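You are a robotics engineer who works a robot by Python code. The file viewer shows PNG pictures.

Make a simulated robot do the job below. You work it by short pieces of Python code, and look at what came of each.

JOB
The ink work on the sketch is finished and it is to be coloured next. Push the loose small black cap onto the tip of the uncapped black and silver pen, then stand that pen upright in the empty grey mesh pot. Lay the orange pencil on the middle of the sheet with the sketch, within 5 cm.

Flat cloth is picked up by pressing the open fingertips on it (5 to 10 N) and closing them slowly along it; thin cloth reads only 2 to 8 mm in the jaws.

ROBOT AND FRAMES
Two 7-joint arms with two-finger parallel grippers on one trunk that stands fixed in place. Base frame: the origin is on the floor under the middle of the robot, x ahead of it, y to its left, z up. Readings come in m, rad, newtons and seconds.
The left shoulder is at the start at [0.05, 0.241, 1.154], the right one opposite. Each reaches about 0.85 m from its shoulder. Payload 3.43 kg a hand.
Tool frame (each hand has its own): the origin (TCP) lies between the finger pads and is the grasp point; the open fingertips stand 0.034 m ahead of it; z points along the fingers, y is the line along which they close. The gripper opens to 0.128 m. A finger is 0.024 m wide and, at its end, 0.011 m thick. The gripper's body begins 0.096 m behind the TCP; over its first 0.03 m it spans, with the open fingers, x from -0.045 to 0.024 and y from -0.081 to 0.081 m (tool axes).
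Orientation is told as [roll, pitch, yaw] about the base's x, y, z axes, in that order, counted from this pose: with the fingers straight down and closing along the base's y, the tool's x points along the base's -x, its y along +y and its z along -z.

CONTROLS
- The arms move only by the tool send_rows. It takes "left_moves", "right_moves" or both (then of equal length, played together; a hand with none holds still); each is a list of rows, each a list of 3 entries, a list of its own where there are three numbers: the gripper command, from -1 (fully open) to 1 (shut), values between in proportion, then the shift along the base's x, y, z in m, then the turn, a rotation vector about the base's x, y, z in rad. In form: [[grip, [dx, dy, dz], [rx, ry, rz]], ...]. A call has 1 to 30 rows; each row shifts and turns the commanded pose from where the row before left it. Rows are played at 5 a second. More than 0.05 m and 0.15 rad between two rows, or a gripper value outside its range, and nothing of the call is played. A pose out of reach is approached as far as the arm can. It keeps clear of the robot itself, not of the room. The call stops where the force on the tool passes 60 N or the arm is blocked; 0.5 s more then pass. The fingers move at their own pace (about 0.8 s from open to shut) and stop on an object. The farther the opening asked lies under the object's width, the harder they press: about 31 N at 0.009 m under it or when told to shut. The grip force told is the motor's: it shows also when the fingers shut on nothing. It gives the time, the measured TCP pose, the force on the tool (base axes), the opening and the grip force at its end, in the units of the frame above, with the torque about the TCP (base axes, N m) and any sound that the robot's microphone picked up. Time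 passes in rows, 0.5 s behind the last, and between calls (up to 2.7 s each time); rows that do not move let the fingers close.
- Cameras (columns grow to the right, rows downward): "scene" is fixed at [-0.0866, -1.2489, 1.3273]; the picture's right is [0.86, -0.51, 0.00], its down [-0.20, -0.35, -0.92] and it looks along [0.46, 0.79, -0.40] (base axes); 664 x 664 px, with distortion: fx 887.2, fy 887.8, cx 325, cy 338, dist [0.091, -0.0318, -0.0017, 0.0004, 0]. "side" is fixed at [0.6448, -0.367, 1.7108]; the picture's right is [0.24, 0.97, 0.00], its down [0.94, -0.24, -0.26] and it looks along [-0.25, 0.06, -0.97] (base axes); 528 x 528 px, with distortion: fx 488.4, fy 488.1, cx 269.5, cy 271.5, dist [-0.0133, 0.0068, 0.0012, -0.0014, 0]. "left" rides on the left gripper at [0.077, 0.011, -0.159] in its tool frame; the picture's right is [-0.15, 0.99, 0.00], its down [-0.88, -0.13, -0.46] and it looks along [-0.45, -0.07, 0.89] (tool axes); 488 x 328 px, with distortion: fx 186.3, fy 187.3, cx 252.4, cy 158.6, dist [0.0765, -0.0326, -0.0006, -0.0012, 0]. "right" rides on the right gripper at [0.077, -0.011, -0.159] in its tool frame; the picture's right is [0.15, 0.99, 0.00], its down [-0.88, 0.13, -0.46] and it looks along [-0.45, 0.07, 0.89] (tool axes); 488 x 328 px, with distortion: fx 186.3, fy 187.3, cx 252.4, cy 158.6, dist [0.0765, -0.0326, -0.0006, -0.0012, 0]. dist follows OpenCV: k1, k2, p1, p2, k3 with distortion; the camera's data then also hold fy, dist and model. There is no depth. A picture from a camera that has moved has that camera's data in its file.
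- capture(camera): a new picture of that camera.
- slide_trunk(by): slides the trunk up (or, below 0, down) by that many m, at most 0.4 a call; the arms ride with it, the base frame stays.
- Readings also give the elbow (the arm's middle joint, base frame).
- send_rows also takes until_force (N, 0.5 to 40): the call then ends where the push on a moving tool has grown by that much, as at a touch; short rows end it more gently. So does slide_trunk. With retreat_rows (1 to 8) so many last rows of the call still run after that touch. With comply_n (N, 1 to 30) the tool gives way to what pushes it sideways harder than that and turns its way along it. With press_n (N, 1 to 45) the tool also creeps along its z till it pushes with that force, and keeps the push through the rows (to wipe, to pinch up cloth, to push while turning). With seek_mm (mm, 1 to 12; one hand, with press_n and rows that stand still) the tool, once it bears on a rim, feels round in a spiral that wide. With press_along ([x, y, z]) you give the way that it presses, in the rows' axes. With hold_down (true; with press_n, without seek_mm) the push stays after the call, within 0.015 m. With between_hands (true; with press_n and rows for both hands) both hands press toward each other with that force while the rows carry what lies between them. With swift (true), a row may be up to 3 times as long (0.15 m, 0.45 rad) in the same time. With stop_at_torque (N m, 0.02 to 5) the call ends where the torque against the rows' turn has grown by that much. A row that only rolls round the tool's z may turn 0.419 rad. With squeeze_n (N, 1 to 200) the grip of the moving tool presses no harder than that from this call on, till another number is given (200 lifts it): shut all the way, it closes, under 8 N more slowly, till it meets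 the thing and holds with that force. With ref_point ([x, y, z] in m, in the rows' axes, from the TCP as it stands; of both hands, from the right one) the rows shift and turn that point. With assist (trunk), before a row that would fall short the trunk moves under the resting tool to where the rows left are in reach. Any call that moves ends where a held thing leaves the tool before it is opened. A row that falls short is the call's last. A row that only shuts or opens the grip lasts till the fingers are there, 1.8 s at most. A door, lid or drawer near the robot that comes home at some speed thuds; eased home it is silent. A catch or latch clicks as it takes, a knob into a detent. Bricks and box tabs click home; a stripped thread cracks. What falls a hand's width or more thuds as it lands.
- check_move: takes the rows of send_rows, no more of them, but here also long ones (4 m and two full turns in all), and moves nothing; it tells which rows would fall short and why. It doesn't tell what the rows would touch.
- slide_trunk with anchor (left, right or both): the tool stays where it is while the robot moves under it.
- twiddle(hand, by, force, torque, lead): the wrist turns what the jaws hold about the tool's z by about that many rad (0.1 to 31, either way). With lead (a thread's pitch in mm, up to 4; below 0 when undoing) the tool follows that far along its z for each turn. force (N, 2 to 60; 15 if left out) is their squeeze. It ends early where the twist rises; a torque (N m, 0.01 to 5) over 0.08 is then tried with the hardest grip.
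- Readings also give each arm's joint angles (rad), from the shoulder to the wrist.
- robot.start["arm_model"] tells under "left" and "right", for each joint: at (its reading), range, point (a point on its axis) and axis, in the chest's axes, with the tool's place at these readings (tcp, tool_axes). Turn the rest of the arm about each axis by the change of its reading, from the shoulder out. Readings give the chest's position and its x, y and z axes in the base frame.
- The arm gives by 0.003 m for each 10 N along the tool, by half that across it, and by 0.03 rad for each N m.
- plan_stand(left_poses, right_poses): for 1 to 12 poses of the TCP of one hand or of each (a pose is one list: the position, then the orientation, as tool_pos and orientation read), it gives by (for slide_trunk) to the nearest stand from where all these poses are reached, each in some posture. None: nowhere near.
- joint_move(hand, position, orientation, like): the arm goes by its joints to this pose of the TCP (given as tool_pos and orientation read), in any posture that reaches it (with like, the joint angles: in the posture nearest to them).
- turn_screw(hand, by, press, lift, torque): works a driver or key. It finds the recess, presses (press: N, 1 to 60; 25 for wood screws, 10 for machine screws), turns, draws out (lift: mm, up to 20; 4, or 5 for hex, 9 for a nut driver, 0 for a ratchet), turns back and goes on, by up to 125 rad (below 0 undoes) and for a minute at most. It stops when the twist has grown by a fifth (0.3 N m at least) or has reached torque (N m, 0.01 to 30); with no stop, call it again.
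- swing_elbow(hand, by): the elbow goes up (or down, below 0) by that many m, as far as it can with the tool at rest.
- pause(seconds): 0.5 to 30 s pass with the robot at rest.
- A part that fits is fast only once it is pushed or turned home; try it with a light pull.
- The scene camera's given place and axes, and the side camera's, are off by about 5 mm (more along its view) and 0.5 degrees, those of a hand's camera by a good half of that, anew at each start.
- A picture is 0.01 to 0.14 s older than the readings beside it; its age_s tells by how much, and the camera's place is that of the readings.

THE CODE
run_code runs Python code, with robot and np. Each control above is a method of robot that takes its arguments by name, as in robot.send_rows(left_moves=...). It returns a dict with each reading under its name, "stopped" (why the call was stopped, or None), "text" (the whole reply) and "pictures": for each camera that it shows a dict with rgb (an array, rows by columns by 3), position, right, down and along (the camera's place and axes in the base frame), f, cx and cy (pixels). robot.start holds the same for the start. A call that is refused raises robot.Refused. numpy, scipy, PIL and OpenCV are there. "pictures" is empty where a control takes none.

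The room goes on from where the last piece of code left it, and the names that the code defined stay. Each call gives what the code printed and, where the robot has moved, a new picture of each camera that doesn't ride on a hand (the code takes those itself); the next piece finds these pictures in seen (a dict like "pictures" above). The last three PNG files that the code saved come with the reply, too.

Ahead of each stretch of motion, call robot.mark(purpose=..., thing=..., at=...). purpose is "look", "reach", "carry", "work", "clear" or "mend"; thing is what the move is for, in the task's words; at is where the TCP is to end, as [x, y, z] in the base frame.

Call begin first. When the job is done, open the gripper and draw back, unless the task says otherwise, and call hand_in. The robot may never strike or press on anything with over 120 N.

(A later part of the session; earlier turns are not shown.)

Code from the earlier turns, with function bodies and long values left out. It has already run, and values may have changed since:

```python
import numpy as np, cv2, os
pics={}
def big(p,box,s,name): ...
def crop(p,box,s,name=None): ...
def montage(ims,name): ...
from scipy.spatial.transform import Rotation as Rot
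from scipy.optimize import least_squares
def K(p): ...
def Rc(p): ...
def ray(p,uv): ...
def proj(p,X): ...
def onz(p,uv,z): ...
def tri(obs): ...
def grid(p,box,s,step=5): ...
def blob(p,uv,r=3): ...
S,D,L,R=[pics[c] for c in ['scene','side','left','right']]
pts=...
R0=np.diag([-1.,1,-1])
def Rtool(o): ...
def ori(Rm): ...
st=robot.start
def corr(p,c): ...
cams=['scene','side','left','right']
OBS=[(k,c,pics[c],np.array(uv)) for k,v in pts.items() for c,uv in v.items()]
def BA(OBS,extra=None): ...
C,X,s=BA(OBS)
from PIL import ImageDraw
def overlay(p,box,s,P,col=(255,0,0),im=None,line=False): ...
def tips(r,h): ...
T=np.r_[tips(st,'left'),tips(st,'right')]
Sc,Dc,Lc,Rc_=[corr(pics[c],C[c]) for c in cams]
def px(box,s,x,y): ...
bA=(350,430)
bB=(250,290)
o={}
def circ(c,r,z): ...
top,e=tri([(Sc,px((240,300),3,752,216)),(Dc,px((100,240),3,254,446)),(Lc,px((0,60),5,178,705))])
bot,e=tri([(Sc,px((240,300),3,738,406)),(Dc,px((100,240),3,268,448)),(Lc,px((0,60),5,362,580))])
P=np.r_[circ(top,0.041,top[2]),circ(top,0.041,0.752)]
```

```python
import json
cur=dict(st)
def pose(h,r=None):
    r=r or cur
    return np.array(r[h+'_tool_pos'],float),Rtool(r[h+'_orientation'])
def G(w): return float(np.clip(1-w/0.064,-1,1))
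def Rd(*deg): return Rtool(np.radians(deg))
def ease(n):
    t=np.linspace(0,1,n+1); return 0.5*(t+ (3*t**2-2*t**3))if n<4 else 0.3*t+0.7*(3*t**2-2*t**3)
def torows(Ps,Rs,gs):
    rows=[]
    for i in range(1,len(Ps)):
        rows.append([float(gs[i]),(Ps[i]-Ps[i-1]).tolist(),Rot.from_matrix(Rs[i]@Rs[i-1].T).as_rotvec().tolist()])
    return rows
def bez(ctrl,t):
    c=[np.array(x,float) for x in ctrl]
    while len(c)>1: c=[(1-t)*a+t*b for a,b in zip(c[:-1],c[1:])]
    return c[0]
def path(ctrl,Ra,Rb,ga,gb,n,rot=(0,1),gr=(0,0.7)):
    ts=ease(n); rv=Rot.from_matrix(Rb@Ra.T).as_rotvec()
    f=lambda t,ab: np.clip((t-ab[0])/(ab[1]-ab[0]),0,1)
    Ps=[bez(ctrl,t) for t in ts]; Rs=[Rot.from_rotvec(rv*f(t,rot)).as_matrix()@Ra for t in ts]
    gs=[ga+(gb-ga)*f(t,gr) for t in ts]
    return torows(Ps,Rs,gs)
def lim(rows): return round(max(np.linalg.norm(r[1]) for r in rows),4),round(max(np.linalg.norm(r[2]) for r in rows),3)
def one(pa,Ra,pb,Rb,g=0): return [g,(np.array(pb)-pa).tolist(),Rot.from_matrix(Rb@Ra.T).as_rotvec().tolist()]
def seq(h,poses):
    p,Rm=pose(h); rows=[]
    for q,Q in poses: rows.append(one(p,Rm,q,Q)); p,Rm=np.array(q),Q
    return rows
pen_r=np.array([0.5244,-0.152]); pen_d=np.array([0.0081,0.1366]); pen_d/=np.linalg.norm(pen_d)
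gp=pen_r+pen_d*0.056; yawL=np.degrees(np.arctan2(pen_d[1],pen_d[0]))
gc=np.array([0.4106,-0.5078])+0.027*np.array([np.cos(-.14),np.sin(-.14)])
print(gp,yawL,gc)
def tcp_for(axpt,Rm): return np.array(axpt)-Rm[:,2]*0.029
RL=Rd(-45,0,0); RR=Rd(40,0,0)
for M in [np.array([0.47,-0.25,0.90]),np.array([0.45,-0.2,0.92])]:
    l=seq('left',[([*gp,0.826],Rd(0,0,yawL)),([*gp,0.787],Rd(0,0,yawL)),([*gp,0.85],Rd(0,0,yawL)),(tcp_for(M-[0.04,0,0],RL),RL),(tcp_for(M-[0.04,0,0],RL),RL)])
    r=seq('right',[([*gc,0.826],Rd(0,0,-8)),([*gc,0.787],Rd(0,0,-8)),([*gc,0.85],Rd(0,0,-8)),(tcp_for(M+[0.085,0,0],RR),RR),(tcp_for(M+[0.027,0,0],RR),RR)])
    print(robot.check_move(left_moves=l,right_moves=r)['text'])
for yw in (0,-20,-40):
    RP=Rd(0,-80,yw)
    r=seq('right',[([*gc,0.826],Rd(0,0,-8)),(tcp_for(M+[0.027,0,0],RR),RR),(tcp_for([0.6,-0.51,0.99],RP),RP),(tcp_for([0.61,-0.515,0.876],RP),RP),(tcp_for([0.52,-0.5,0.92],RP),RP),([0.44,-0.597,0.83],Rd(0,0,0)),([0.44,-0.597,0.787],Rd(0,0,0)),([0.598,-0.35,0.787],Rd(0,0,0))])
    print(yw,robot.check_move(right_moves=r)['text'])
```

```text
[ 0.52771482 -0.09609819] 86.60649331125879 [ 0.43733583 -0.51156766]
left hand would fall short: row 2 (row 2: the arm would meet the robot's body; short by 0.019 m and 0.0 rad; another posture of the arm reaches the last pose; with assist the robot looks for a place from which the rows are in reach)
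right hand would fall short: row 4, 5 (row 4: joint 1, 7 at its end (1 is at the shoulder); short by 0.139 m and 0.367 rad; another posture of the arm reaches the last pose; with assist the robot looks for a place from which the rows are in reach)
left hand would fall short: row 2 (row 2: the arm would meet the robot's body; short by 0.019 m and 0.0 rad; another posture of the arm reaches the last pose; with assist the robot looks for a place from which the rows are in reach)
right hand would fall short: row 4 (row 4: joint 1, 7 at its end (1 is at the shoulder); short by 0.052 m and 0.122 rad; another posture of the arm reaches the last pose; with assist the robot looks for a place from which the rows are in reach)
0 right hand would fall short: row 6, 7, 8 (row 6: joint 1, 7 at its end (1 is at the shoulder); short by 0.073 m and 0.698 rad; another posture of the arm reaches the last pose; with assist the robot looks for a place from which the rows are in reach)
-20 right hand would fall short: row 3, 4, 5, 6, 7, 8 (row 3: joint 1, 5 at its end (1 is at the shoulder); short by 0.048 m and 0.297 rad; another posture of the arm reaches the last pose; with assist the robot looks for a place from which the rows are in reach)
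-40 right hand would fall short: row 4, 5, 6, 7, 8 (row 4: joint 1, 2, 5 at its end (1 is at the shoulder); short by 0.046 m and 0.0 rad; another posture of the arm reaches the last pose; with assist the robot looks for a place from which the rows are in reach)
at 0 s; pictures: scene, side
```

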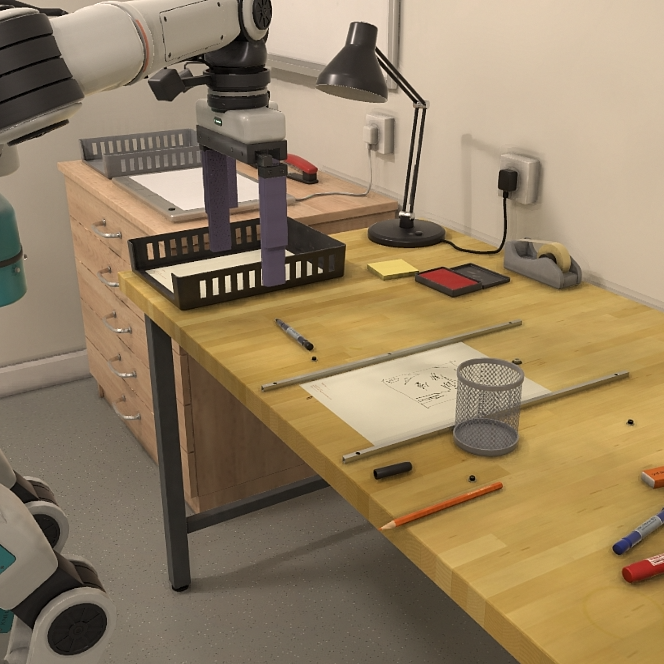

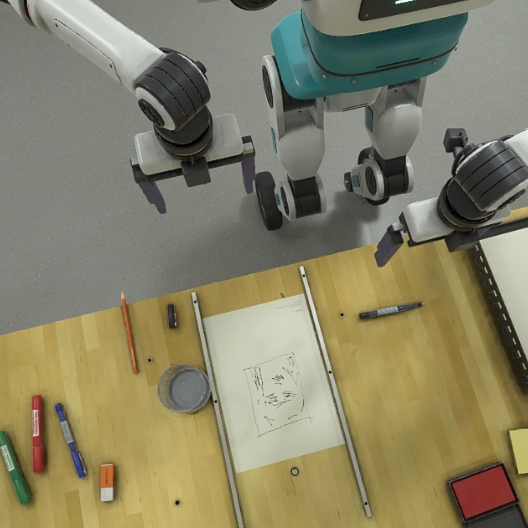

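```python
AM=robot.start['arm_model']
def fk(h,q,cz=1.1532):
    m=AM[h]; Rm=np.eye(3); t=np.zeros(3); P=[];A=[]
    for i in range(7):
        a=np.array(m['axis'][i]); a=a/np.linalg.norm(a); p=np.array(m['point'][i])
        P.append(Rm@p+t); A.append(Rm@a)
        Ri=Rot.from_rotvec(a*(q[i]-m['at'][i])).as_matrix()
        t=t+Rm@(p-Ri@p); Rm=Rm@Ri
    off=np.array([0.0005,0,cz])
    return Rm@np.array(m['tcp'])+t+off, Rm@np.array(m['tool_axes']).T, np.array(P)+off,np.array(A)
def ik(h,p,Rm,q0,cz=1.1532,it=60,cen=0.0):
    q=np.array(q0,float); rg=np.array(AM[h]['range'])
    for k in range(it):
        pp,RR_,P,A=fk(h,q,cz)
        e=np.r_[p-pp,0.3*Rot.from_matrix(Rm@RR_.T).as_rotvec()]
        J=np.r_[np.cross(A,pp-P).T,0.3*A.T]
        Jp=J.T@np.linalg.inv(J@J.T+1e-4*np.eye(6))
        dq=Jp@e
        if cen: dq+=(np.eye(7)-Jp@J)@(-cen*((q-rg.mean(1))/(rg[:,1]-rg[:,0])*2)**3)
        q=np.clip(q+dq*min(1,0.3/max(1e-9,np.abs(dq).max())),rg[:,0],rg[:,1])
        if np.linalg.norm(e)<1e-4 and not cen: break
    return q,np.linalg.norm(e),P[3]
def sim(h,poses,cz=1.1532,q=None,start=None,cen=0.05):
    q=np.array(cur[h+'_joint angles']) if q is None else q
    p,Rm,_,_=fk(h,q,cz)
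    for pb,Rb in poses:
        rv=Rot.from_matrix(Rb@Rm.T).as_rotvec()
        for t in np.linspace(0,1,12)[1:]:
            q,e,el=ik(h,p+(np.array(pb)-p)*t,Rot.from_rotvec(rv*t).as_matrix()@Rm,q,cz,it=6,cen=cen)
        print(h,np.round(pb,3),q.round(2),round(e,4),el.round(2)); p,Rm=np.array(pb),Rb
    return q
M=np.array([0.47,-0.25,0.90])
for cz in (1.1532,1.08):
    print(cz)
    sim('left',[([*gp,0.826],Rd(0,0,yawL)),([*gp,0.787],Rd(0,0,yawL)),([*gp,0.85],Rd(0,0,yawL)),(tcp_for(M-[0.04,0,0],RL),RL)],cz)
    RP=Rd(0,-80,-10)
    sim('right',[([*gc,0.826],Rd(0,0,-8)),([*gc,0.787],Rd(0,0,-8)),(tcp_for(M+[0.027,0,0],RR),RR),(tcp_for([0.6,-0.51,0.99],RP),RP),(tcp_for([0.61,-0.515,0.876],RP),RP),(tcp_for([0.52,-0.5,0.92],RP),RP),([0.44,-0.597,0.83],Rd(0,0,0)),([0.44,-0.597,0.787],Rd(0,0,0)),([0.598,-0.35,0.787],Rd(0,0,0))],cz)
```

```text
1.1532
left [ 0.528 -0.096  0.826] [ 1.45 -0.3  -1.74  0.64 -1.54  1.4  -0.68] 0.0 [0.34 0.13 1.11]
left [ 0.528 -0.096  0.787] [ 1.35 -0.34 -1.7   0.54 -1.63  1.36 -0.73] 0.0001 [0.33 0.12 1.09]
left [ 0.528 -0.096  0.85 ] [ 1.47 -0.28 -1.67  0.68 -1.58  1.45 -0.67] 0.0 [0.34 0.14 1.12]
left [ 0.43  -0.229  0.921] [ 1.37  0.02 -1.54  1.41 -1.59  0.8  -1.83] 0.0 [0.35 0.23 1.09]
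right [ 0.437 -0.512  0.826] [-0.96  2.06  0.35  1.46 -1.16  0.97 -2.93] 0.0001 [ 0.18 -0.51  1.22]
right [ 0.437 -0.512  0.787] [-1.1   2.09  0.37  1.42 -1.13  0.87 -2.95] 0.0001 [ 0.2  -0.51  1.21]
right [ 0.497 -0.269  0.922] [-1.15  2.13  0.89  1.45 -0.57  1.09 -3.  ] 0.0454 [ 0.22 -0.5   1.21]
right [ 0.572 -0.505  0.995] [-0.14  1.04  0.16  1.91 -2.86  0.51 -2.28] 0.0279 [ 0.05 -0.51  1.  ]
right [ 0.582 -0.51   0.881] [-0.07  0.68  0.14  1.65 -2.86  0.28 -2.73] 0.0016 [ 0.05 -0.44  0.91]
right [ 0.492 -0.495  0.925] [-0.44  0.67  0.41  2.03 -2.84  0.38 -2.68] 0.0 [-0.04 -0.44  0.93]
right [ 0.44  -0.597  0.83 ] [-1.15  1.96  0.61  1.14 -1.16  1.12 -3.  ] 0.1038 [ 0.18 -0.52  1.19]
right [ 0.44  -0.597  0.787] [-1.15  2.    0.62  1.08 -1.05  1.04 -3.  ] 0.1549 [ 0.18 -0.52  1.19]
right [ 0.598 -0.35   0.787] [-1.15  2.57  0.53  0.98 -0.76  0.95 -3.  ] 0.1631 [ 0.3  -0.4   1.25]
1.08
left [ 0.528 -0.096  0.826] [ 1.59 -0.26 -1.71  0.72 -1.44  1.49 -0.65] 0.0 [0.34 0.14 1.08]
left [ 0.528 -0.096  0.787] [ 1.51 -0.27 -1.71  0.7  -1.52  1.45 -0.66] 0.0 [0.34 0.14 1.06]
left [ 0.528 -0.096  0.85 ] [ 1.62 -0.26 -1.66  0.73 -1.46  1.54 -0.65] 0.0 [0.34 0.14 1.09]
left [ 0.43  -0.229  0.921] [ 1.5   0.02 -1.47  1.43 -1.5   0.89 -1.79] 0.0 [0.36 0.23 1.06]
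right [ 0.437 -0.512  0.826] [-0.72  2.03  0.31  1.51 -1.17  1.16 -2.92] 0.0 [ 0.16 -0.52  1.17]
right [ 0.437 -0.512  0.787] [-0.84  2.04  0.33  1.49 -1.17  1.06 -2.92] 0.0 [ 0.17 -0.52  1.16]
right [ 0.497 -0.269  0.922] [-1.04  2.13  0.87  1.46 -0.56  1.21 -3.  ] 0.0085 [ 0.21 -0.5   1.16]
right [ 0.572 -0.505  0.995] [-0.16  1.26  0.24  1.97 -2.79  0.6  -2.18] 0.0 [ 0.06 -0.54  0.99]
right [ 0.582 -0.51   0.881] [-0.07  0.85  0.15  1.8  -2.86  0.44 -2.54] 0.0035 [ 0.06 -0.48  0.88]
right [ 0.492 -0.495  0.925] [-0.48  0.83  0.53  2.16 -2.77  0.55 -2.54] 0.0 [-0.03 -0.48  0.89]
right [ 0.44  -0.597  0.83 ] [-0.93  1.93  0.57  1.19 -1.22  1.3  -3.  ] 0.0953 [ 0.16 -0.53  1.14]
right [ 0.44  -0.597  0.787] [-1.14  1.91  0.73  1.17 -1.26  1.24 -3.  ] 0.0933 [ 0.16 -0.53  1.11]
right [ 0.598 -0.35   0.787] [-1.15  2.57  0.61  0.99 -0.83  1.11 -2.98] 0.0859 [ 0.3  -0.4   1.17]
at 0 s; pictures: none, as the robot has not moved
```

```python
def Rm_(roll,yaw,psi=0): return Rot.from_euler('z',psi,degrees=True).as_matrix()@Rot.from_euler('x',roll,degrees=True).as_matrix()@Rd(0,0,yaw)
def Rpot(lean,az): # fingers point along az, lean below horizontal, tool -x down
    return Rot.from_euler('z',az,degrees=True).as_matrix()@Rot.from_euler('y',-(90-lean),degrees=True).as_matrix()@Rd(0,0,180)
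print(Rpot(10,0).round(2))
M=np.array([0.47,-0.27,0.90])
RL=Rm_(-45,0); RR=Rm_(35,180)
for dz in (0.06,0.10,0.14):
    cz=1.1532-dz; up=np.array([0,0,dz])
    RP=Rpot(12,-15)
    lp=[([*gp,0.826],Rd(0,0,yawL)),([*gp,0.785],Rd(0,0,yawL)),([*gp,0.85],Rd(0,0,yawL)),(tcp_for(M-[0.04,0,0],RL),RL),(tcp_for(M-[0.04,0,0],RL),RL)]
    rp=[([0.38,-0.45,0.9],Rd(0,0,-94)),([*gc,0.826],Rd(0,0,172)),([*gc,0.785],Rd(0,0,172)),(tcp_for(M+[0.085,0,0],RR),RR),(tcp_for(M+[0.027,0,0],RR),RR)]
    rp2=[(tcp_for([0.6,-0.51,0.99],RP),RP),(tcp_for([0.61,-0.515,0.876],RP),RP),(tcp_for([0.52,-0.5,0.92],RP),RP),([0.44,-0.597,0.83],Rd(0,0,180)),([0.44,-0.597,0.785],Rd(0,0,180)),([0.598,-0.35,0.785],Rd(0,0,180))]
    U=lambda ps:[(np.array(p)+up,Q) for p,Q in ps]
    print(dz,robot.check_move(left_moves=seq('left',U(lp)),right_moves=seq('right',U(rp)))['text'])
    print(dz,robot.check_move(right_moves=seq('right',U(rp+rp2)))['text'])
    if dz==0.10: sim('left',lp,cz); sim('right',rp+rp2,cz)
```

```text
[[ 0.17 -0.    0.98]
 [-0.   -1.    0.  ]
 [ 0.98 -0.   -0.17]]
0.06 every row is in reach
0.06 every row is in reach
0.1 every row is in reach
0.1 right hand would fall short: row 11 (row 11: joint 1, 2 at its end (1 is at the shoulder); short by 0.04 m and 0.0 rad; another posture of the arm reaches the last pose; with assist the robot looks for a place from which the rows are in reach)
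left [ 0.528 -0.096  0.826] [ 1.65 -0.26 -1.7   0.73 -1.41  1.52 -0.65] 0.0 [0.34 0.14 1.07]
left [ 0.528 -0.096  0.785] [ 1.56 -0.26 -1.7   0.72 -1.48  1.48 -0.65] 0.0 [0.34 0.14 1.05]
left [ 0.528 -0.096  0.85 ] [ 1.67 -0.26 -1.65  0.72 -1.42  1.57 -0.65] 0.0 [0.34 0.14 1.08]
left [ 0.43  -0.249  0.921] [ 1.56 -0.04 -1.44  1.36 -1.46  0.92 -1.79] 0.0 [0.36 0.21 1.05]
left [ 0.43  -0.249  0.921] [ 1.57 -0.04 -1.46  1.36 -1.44  0.9  -1.79] 0.0 [0.36 0.21 1.06]
right [ 0.38 -0.45  0.9 ] [-0.15  2.1   0.02  1.85 -1.09  1.3  -1.24] 0.0 [ 0.09 -0.51  1.21]
right [ 0.437 -0.512  0.826] [-0.59  2.18  0.08  1.51 -0.96  1.09  0.13] 0.0 [ 0.17 -0.49  1.19]
right [ 0.437 -0.512  0.785] [-0.71  2.13  0.16  1.5  -1.03  1.03  0.17] 0.0 [ 0.17 -0.5   1.17]
right [ 0.555 -0.287  0.924] [-0.99  2.42  0.63  1.11 -0.31  1.33 -0.05] 0.0 [ 0.26 -0.44  1.17]
right [ 0.497 -0.287  0.924] [-0.77  2.29  0.5   1.43 -0.36  1.21  0.01] 0.0 [ 0.21 -0.47  1.19]
right [ 0.573 -0.503  0.996] [-0.36  2.48 -0.34  2.01 -0.32 -0.74 -0.27] 0.0 [ 0.16 -0.43  1.27]
right [ 0.583 -0.508  0.882] [-0.75  1.95  0.11  1.88 -0.38 -0.8  -0.75] 0.0 [ 0.15 -0.53  1.13]
right [ 0.493 -0.493  0.926] [ 0.1   1.96 -0.66  2.24 -0.38 -0.83 -0.84] 0.0 [ 0.06 -0.53  1.16]
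right [ 0.44  -0.597  0.83 ] [-0.76  2.45 -0.34  1.19 -0.24  1.   -0.6 ] 0.0 [ 0.23 -0.44  1.21]
right [ 0.44  -0.597  0.785] [-0.82  2.2   0.01  1.18 -0.71  1.03 -0.36] 0.0 [ 0.2  -0.49  1.16]
right [ 0.598 -0.35   0.785] [-1.15  2.57  0.57  0.98 -0.78  1.14  0.15] 0.0589 [ 0.3  -0.4   1.15]
0.14 every row is in reach
0.14 right hand would fall short: row 11 (row 11: joint 1, 2 at its end (1 is at the shoulder); short by 0.017 m and 0.0 rad; another posture of the arm reaches the last pose; with assist the robot looks for a place from which the rows are in reach)
at 0 s; pictures: scene, side
```

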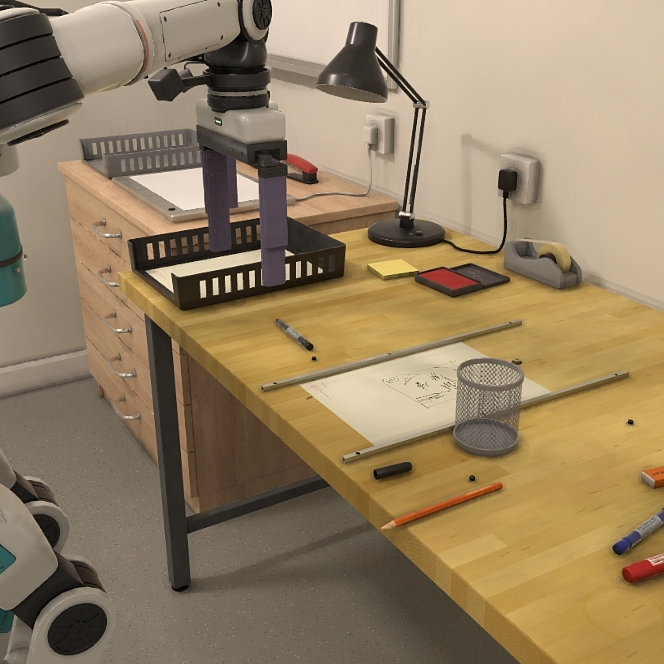

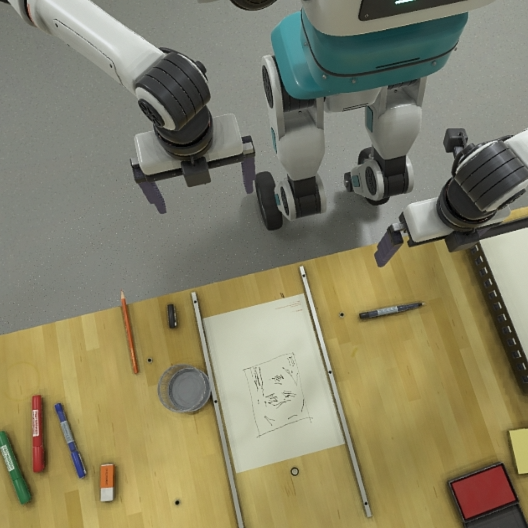

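```python
def ease(n,a=2,b=3):
    v=np.ones(n)
    if n>=a+b:
        for i in range(a): v[i]=(i+1)/(a+1)
        for i in range(b): v[n-1-i]=(i+1)/(b+1)
    elif n>=3: v[0]=v[-1]=0.6
    return np.r_[0,np.cumsum(v)]/v.sum()
def pathf(ctrl,Rf,ga,gb,n,gr=(0,0.7),ts=None):
    ts=ease(n) if ts is None else ts
    f=lambda t,ab: np.clip((t-ab[0])/(ab[1]-ab[0]),0,1)
    return torows([bez(ctrl,t) for t in ts],[Rf(t) for t in ts],[ga+(gb-ga)*f(t,gr) for t in ts])
def upd(r,show=True):
    global cur
    cur={**cur,**{k:v for k,v in r.items() if k!='pictures'}}
    if show: print(r['text'])
    return r
def hold(g,n): return [[float(g),[0,0,0],[0,0,0]] for _ in range(n)]
robot.mark(purpose='reach',thing='the uncapped pen (left hand) and the small black cap (right hand)',at=[0.437,-0.512,0.826])
upd(robot.slide_trunk(by=-0.065))
pL,RL0=pose('left'); pR,RR0=pose('right')
lrows=path([pL,[*gp,0.90],[*gp,0.826]],RL0,Rd(0,0,yawL),-1,G(0.04),18,rot=(0,0.9),gr=(0.1,0.8))+hold(G(0.04),8)
rrows=pathf([pR,[gc[0]-0.01,gc[1]+0.01,0.93],[*gc,0.826]],lambda t:Rot.from_euler('z',-188*t,degrees=True).as_matrix()@RR0,-1,G(0.04),26,gr=(0.1,0.8))
print(lim(lrows),lim(rrows))
ck=robot.check_move(left_moves=lrows,right_moves=rrows)['text']; print(ck)
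if 'every row' in ck:
    upd(robot.send_rows(left_moves=lrows,right_moves=rrows))
    L1=robot.capture(camera='left'); upd(L1,False); L1=L1['pictures']['left']; R1=robot.capture(camera='right')['pictures']['right']
    st1=dict(cur)
    crop(L1,(100,20,400,220),4,'a.png'); crop(R1,(100,20,400,220),4,'b.png')
```

```text
t: 1.4
left_tool_pos: [0.4728, -0.0673, 0.9229]
left_orientation: [0.002, -0.002, 0.0]
left_force: [-0.9, 0.3, -0.5]
left_ft_torque: [0.0, -0.04, 0.02]
left_gripper_width: 0.1277
left_grasp_force: 0.2
left_joint angles: [1.667, -0.04, -1.478, 1.192, -1.515, 1.688, -1.901]
left_elbow: [0.3589, 0.2086, 1.1214]
right_tool_pos: [0.3149, -0.386, 0.9675]
right_orientation: [-0.001, 0.0, 0.001]
right_force: [0.0, 0.2, -0.2]
right_ft_torque: [-0.02, 0.0, -0.01]
right_gripper_width: 0.1284
right_grasp_force: 0.0
right_joint angles: [0.126, 1.826, 0.141, 2.159, -1.21, 1.648, -2.536]
right_elbow: [0.0608, -0.5389, 1.1736]
trunk travel left (down, up): [-0.26, 0.141]
chest position: [0.0002, -0.0005, 1.09]
chest axes: [[1.0, 0.0, 0.0001], [0.0, 1.0, 0.0], [-0.0001, 0.0, 1.0]]
(np.float64(0.0088), np.float64(0.108)) (np.float64(0.0134), np.float64(0.14))
every row is in reach
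t: 7.0
left_tool_pos: [0.5279, -0.0951, 0.8238]
left_orientation: [-0.002, 0.004, 1.512]
left_force: [-0.4, -0.1, -0.3]
left_ft_torque: [-0.04, -0.02, -0.01]
left_gripper_width: 0.0404
left_grasp_force: 0.0
left_joint angles: [1.517, -0.257, -1.593, 0.723, -1.597, 1.522, -0.651]
left_elbow: [0.3425, 0.1411, 1.0727]
right_tool_pos: [0.4389, -0.5108, 0.8258]
right_orientation: [0.002, -0.002, 3.003]
right_force: [-0.3, 0.2, -0.3]
right_ft_torque: [0.01, 0.01, 0.03]
right_gripper_width: 0.0401
right_grasp_force: 0.1
right_joint angles: [-0.689, 2.225, 0.042, 1.501, -0.897, 0.96, 0.103]
right_elbow: [0.1867, -0.4868, 1.2258]
left joints allow a turn about the tool's z of: [2.269, -3.665]
right joints allow a turn about the tool's z of: [3.142, -3.142]
trunk travel left (down, up): [-0.26, 0.141]
chest position: [0.0002, -0.0005, 1.09]
chest axes: [[1.0, 0.0, 0.0001], [0.0, 1.0, -0.0001], [-0.0001, 0.0001, 1.0]]
at 7 s; pictures: scene, side, a.png, b.png
```

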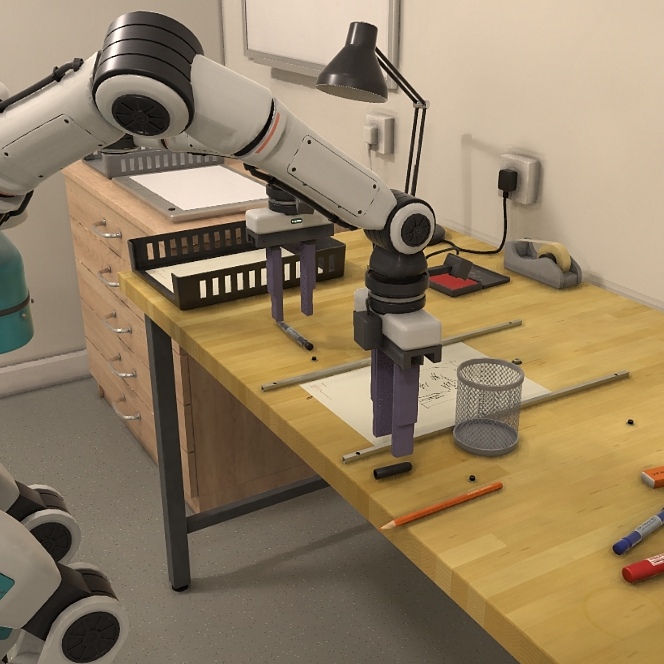

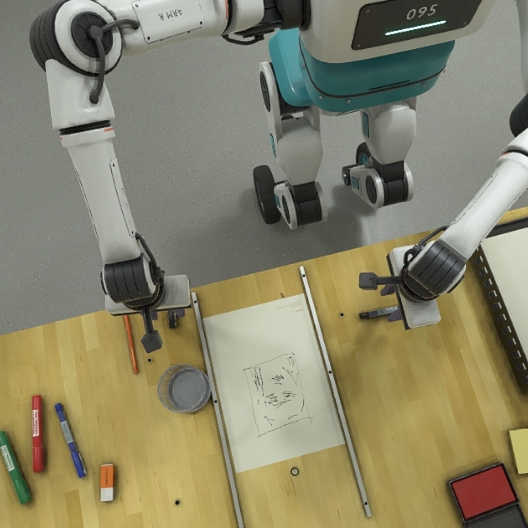

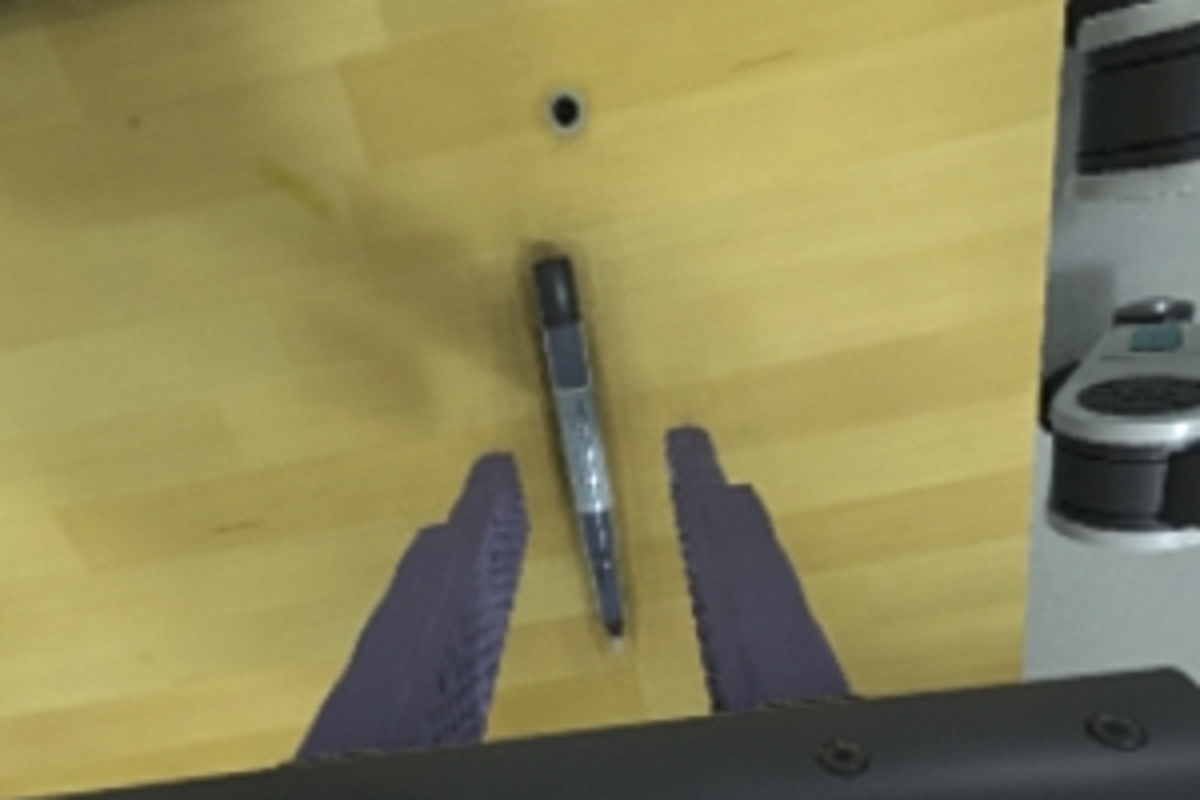

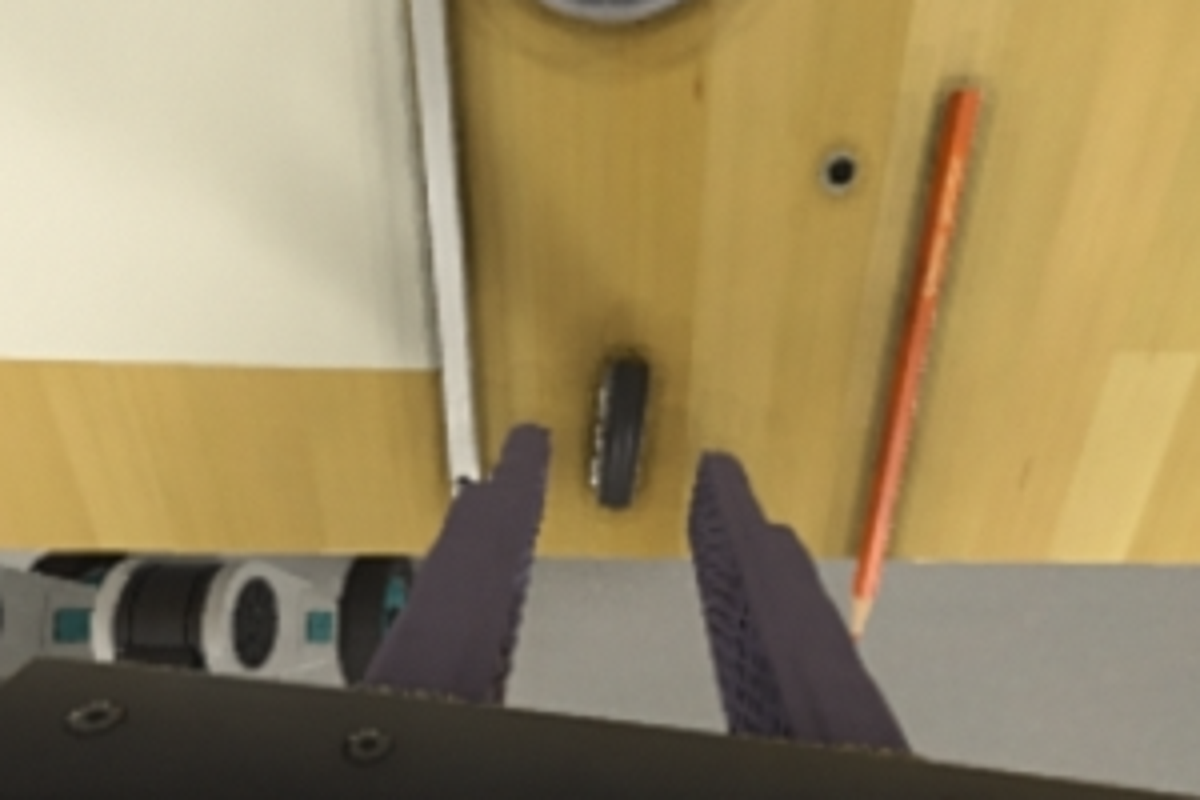

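```python
S1,D1=seen['scene'],seen['side']
bx=(100,20)
OBS=[o_ for o_ in OBS if not(o_[0]=='mark' and o_[1]=='side')]
OBS+=[('b1','left',L1,blob(L1,px(bx,4,565,110),4)),('b2','right',R1,blob(R1,px(bx,4,840,172),4)),('pcl_tip','right',R1,px(bx,4,855,645))]
for k,v in o.items():
    for p,uv in v:
        c={id(Sc):'scene',id(Dc):'side',id(Lc):'left'}[id(p)]
        if k in('pen_rear','pen_tip'): OBS.append((k,c,pics[c],uv))
OBS+=[('pen_rear','left',L1,px(bx,4,551,259)),('pen_tip','left',L1,px(bx,4,618,650))]
C,X,s=BA(OBS)
for c in C: print(c,C[c].round(4))
for n in X: print(n,X[n].round(4))
print(np.round(s.fun[:2*len(OBS)]*0.4,1))
L1c,R1c=corr(L1,C['left']),corr(R1,C['right'])
T=np.r_[tips(st1,'left'),tips(st1,'right')]
montage([overlay(L1c,(205,75,295,190),8,T),overlay(R1c,(215,95,295,165),10,T)],'a.png')
montage([overlay(corr(S1,C['scene']),(260,280,330,360),9,T),overlay(corr(S1,C['scene']),(360,415,430,495),9,T)],'b.png')
montage([crop(L1,(0,0,488,328),1.5),crop(R1,(0,0,488,328),1.5)],'c.png')
```

```text
scene [-0.002   0.0014 -0.0138 -0.0022 -0.001   0.0063]
side [ 0.0011  0.0001 -0.0045  0.0024  0.0034  0.0043]
left [ 0.0044  0.0005  0.002  -0.0028  0.002  -0.0006]
right [-0.0024  0.0011  0.0015 -0.0023 -0.0011 -0.0026]
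b1 [ 0.5177 -0.1825  0.7495]
b2 [ 0.5109 -0.5714  0.7495]
b3 [ 0.7752 -0.5707  0.7496]
h1 [ 0.4222 -0.2347  0.7545]
h2 [ 0.4205 -0.4595  0.7547]
h3 [ 0.6204 -0.2376  0.7547]
h4 [ 0.8615 -0.2396  0.7545]
h5 [ 0.6193 -0.4634  0.7546]
mark [ 0.4491 -0.2874  0.7472]
pcl_tip [ 0.3575 -0.5997  0.7515]
pen_rear [ 0.5299 -0.1493  0.7527]
pen_tip [ 0.5385 -0.0109  0.7472]
[ 0.1 -0.1 -0.2 -0.1 -0.  -0.   0.3 -0.   0.1 -0.   0.2  0.1 -0.1 -0.1
  0.   0.1  0.1  0.  -0.2 -0.1 -0.2  0.1  0.1  0.1 -0.1 -0.1 -0.4  0.1
  0.   0.2  0.1 -0.1 -1.3  0.4  0.   0.2 -0.1 -0.2  0.2  0.3  0.  -0.2
 -0.1 -0.  -0.  -0.   0.   0.  -0.1  0.   0.4  0.   0.1  0.1  0.  -0.
  0.1 -0.  -0.3 -0.4 -0.   0.   0.1  0.1 -0.2 -0.2  0.1  0.   0.2 -0.1
  0.1  0.1  0.3  0.4 -0.6 -0.2  0.  -0.1  0.2  0.1]
at 7 s; pictures: a.png, b.png, c.png
```

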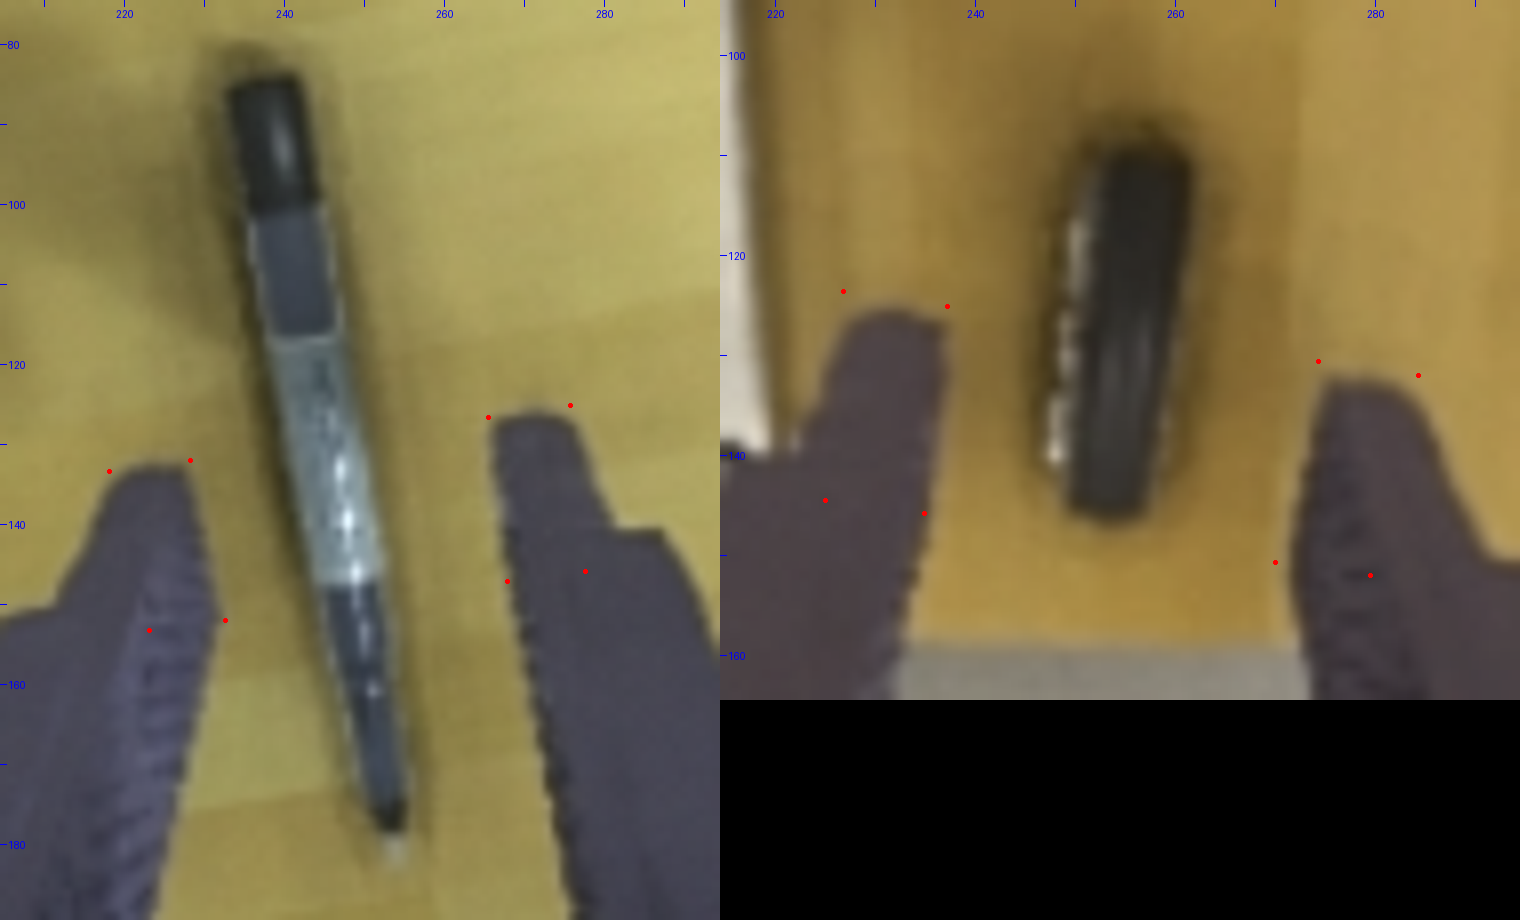

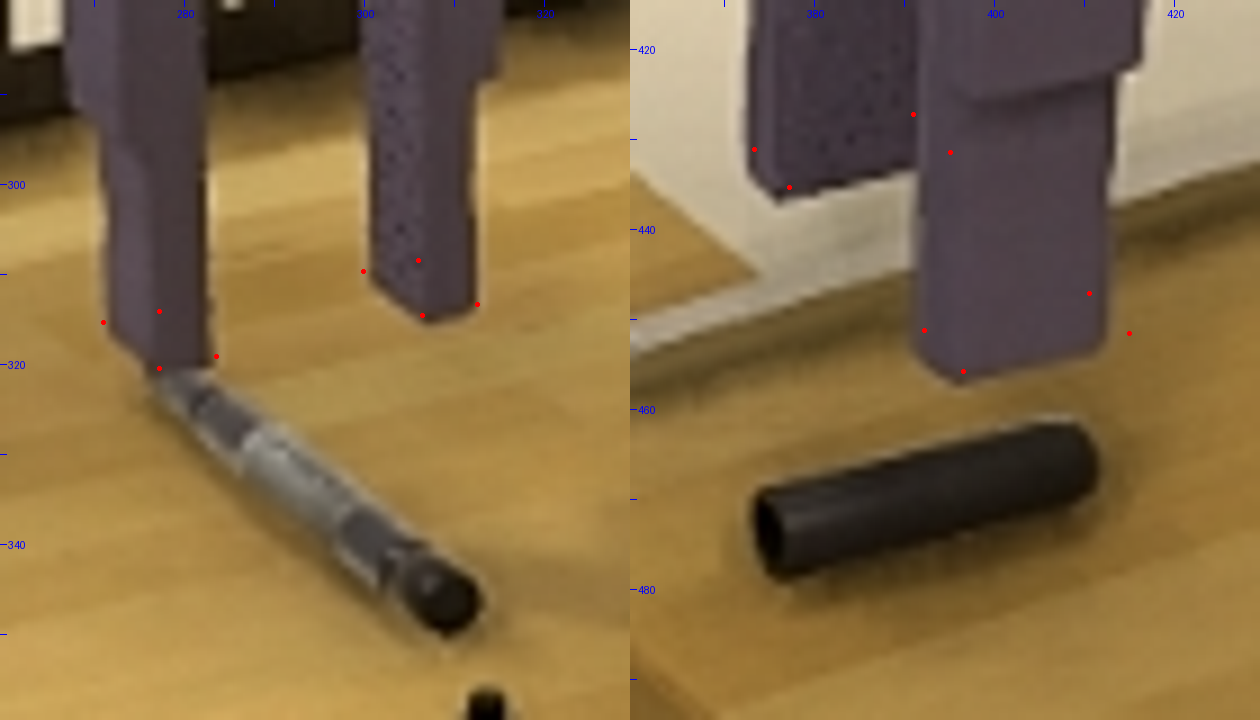

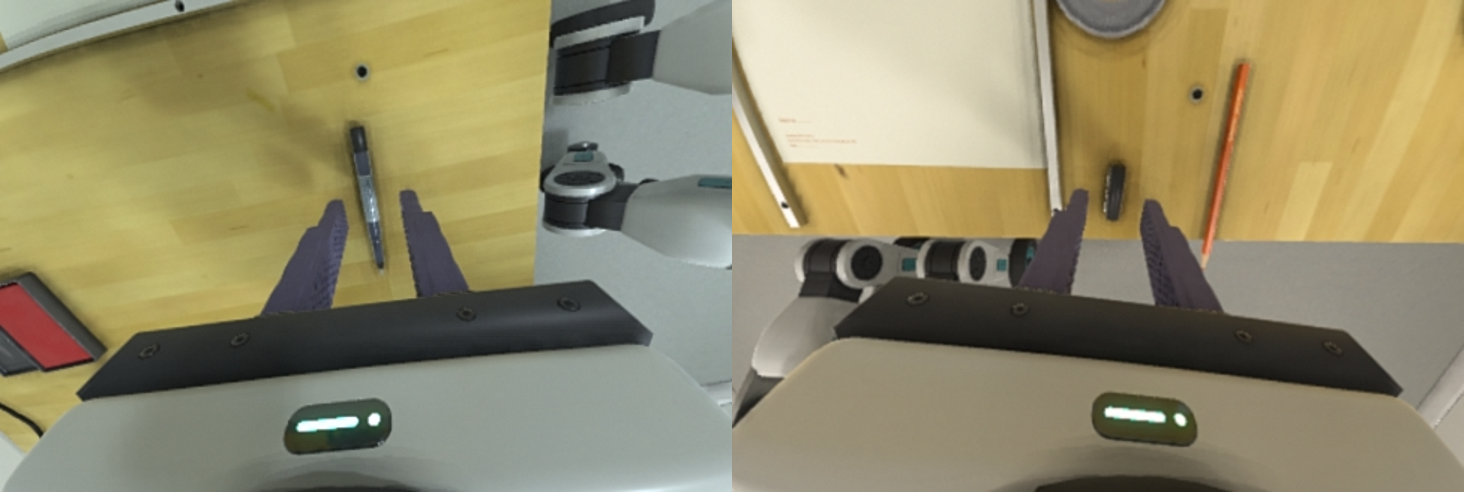

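```python
zt=0.747
def totool(r,h,P):
    p,Rm=pose(h,r); return (np.atleast_2d(P)-p)@Rm
penpx=[(237.3,84.5),(240.3,100.7),(242.3,116.5),(248,147.3),(253.1,174.5),(253.7,178.5),(254,182.5)]
P=np.array([onz(L1c,u,zt+0.0057) for u in penpx]); print(P.round(4)); print(totool(st1,'left',P).round(4))
cappx=[(257.3,110.3),(256.3,120),(255.1,130),(253.3,145.5)]
Q=np.array([onz(R1c,u,zt+0.006) for u in cappx]); print(Q.round(4)); print(totool(st1,'right',Q).round(4))
print('cap w',np.linalg.norm(onz(R1c,(251.6,119.5),zt+.006)-onz(R1c,(261,120.5),zt+.006)),np.linalg.norm(onz(R1c,(248.3,119.3),zt+.006)-onz(R1c,(261,120.5),zt+.006)))
print('pen w',np.linalg.norm(onz(L1c,(237.7,117.3),zt+.006)-onz(L1c,(247,116),zt+.006)))
for u in [(261,120.5),(258,140),(249,117),(247.3,140)]: print(totool(st1,'right',onz(R1c,u,zt+.006)).round(4))
Sc,Dc,Lc=corr(S,C['scene']),corr(D,C['side']),corr(L,C['left'])
print(tri([(Sc,px(bA,6,153,267)),(Dc,px((155,295),12,186,112)),(R1c,(253.3,144))]))
print(tri([(Sc,px(bA,6,364,214)),(Dc,px((155,295),12,203,397)),(R1c,(257.3,110))]))
print('pencil',[onz(R1c,px(bx,4,*u),zt+.004).round(4) for u in [(965,88),(915,350),(867,595),(855,645)]])
```

```text
[[ 0.53   -0.1489  0.7527]
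 [ 0.5308 -0.1312  0.7527]
 [ 0.5328 -0.1125  0.7527]
 [ 0.5348 -0.0709  0.7527]
 [ 0.5367 -0.0277  0.7527]
 [ 0.5372 -0.0208  0.7527]
 [ 0.5382 -0.0139  0.7527]]
[[ 0.0533 -0.0051  0.0713]
 [ 0.0355 -0.0048  0.0713]
 [ 0.0168 -0.0057  0.0712]
 [-0.0249 -0.0053  0.071 ]
 [-0.0681 -0.0047  0.0708]
 [-0.075  -0.0048  0.0708]
 [-0.0819 -0.0054  0.0708]]
[[ 0.4602 -0.5146  0.753 ]
 [ 0.4483 -0.5136  0.753 ]
 [ 0.4353 -0.5123  0.753 ]
 [ 0.4136 -0.5103  0.753 ]]
[[ 0.0218  0.0007  0.0728]
 [ 0.0098  0.0014  0.0728]
 [-0.0032  0.0019  0.0728]
 [-0.0249  0.0028  0.0729]]
cap w 0.011897644517838068 0.016041946569899358
pen w 0.01163237349280723
[[0.0101 0.0073 0.0728]]
[[-0.0162  0.0078  0.0728]]
[[ 0.0122 -0.0082  0.0728]]
[[-0.0183 -0.0062  0.0728]]
(array([ 0.41412037, -0.50971345,  0.75314297]), [np.float64(0.0005502247413881551), np.float64(0.001337655078078636), np.float64(0.0017073822274740965)])
(array([ 0.46073992, -0.51544415,  0.75410096]), [np.float64(0.0001782795305874978), np.float64(0.0007633222510257285), np.float64(0.0008661584925134673)])
pencil [array([ 0.5298, -0.5997,  0.751 ]), array([ 0.464 , -0.6008,  0.751 ]), array([ 0.3783, -0.6011,  0.751 ]), array([ 0.3569, -0.6002,  0.751 ])]
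at 7 s; pictures: none, as the robot has not moved
```

```python
pL,RL0=pose('left'); pR,RR0=pose('right')
tL=pL+RL0@np.array([-0.002,-0.0052,0]); tL[2]=0.7875
tR=np.array([0.4406,-0.5112,0.788])
g=G(0.032)
lrows=path([pL,[tL[0],tL[1],0.81],tL],RL0,Rd(0,0,86.6),G(0.04),g,6)
rrows=path([pR,[tR[0],tR[1],0.81],tR],RR0,Rd(0,0,174.7),G(0.04),g,6)
dn=[[g,[0,0,-0.0013],[0,0,0]] for _ in range(9)]+[[g,[0,0,0.001],[0,0,0]]]
robot.mark(purpose='reach',thing='the uncapped pen (left hand) and the small black cap (right hand)',at=[tR[0],tR[1],0.782])
r=upd(robot.send_rows(left_moves=lrows+dn,right_moves=rrows+dn,until_force=3,retreat_rows=1))
L2=robot.capture(camera='left')['pictures']['left']; R2=robot.capture(camera='right')['pictures']['right']; S2=robot.capture(camera='scene')['pictures']['scene']; st2=dict(cur)
montage([grid(L2,(205,65,295,200),6),grid(R2,(205,90,305,180),7)],'a.png')
montage([grid(S2,(260,290,330,370),9),grid(S2,(360,425,430,505),9)],'b.png')
```

```text
t: 10.7
left_tool_pos: [0.5334, -0.0931, 0.785]
left_orientation: [0.0, -0.002, 1.509]
left_force: [-0.1, -0.8, 0.3]
left_ft_torque: [0.01, 0.0, 0.01]
left_gripper_width: 0.0319
left_grasp_force: 0.1
left_joint angles: [1.449, -0.291, -1.63, 0.635, -1.623, 1.464, -0.7]
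left_elbow: [0.3394, 0.1303, 1.0528]
right_tool_pos: [0.4403, -0.5114, 0.7863]
right_orientation: [-0.002, 0.003, 3.051]
right_force: [-0.1, -0.1, -0.1]
right_ft_torque: [0.02, -0.04, 0.01]
right_gripper_width: 0.032
right_grasp_force: 0.1
right_joint angles: [-0.829, 2.215, 0.094, 1.466, -0.906, 0.88, 0.054]
right_elbow: [0.2007, -0.4879, 1.2042]
left joints allow a turn about the tool's z of: [2.269, -3.665]
right joints allow a turn about the tool's z of: [3.316, -3.142]
a touch in row 12; it went on from row 16
trunk travel left (down, up): [-0.262, 0.139]
chest position: [0.0003, -0.0004, 1.09]
chest axes: [[1.0, 0.0, 0.0], [0.0, 1.0, -0.0001], [0.0, 0.0001, 1.0]]
at 11 s; pictures: scene, side, a.png, b.png
```

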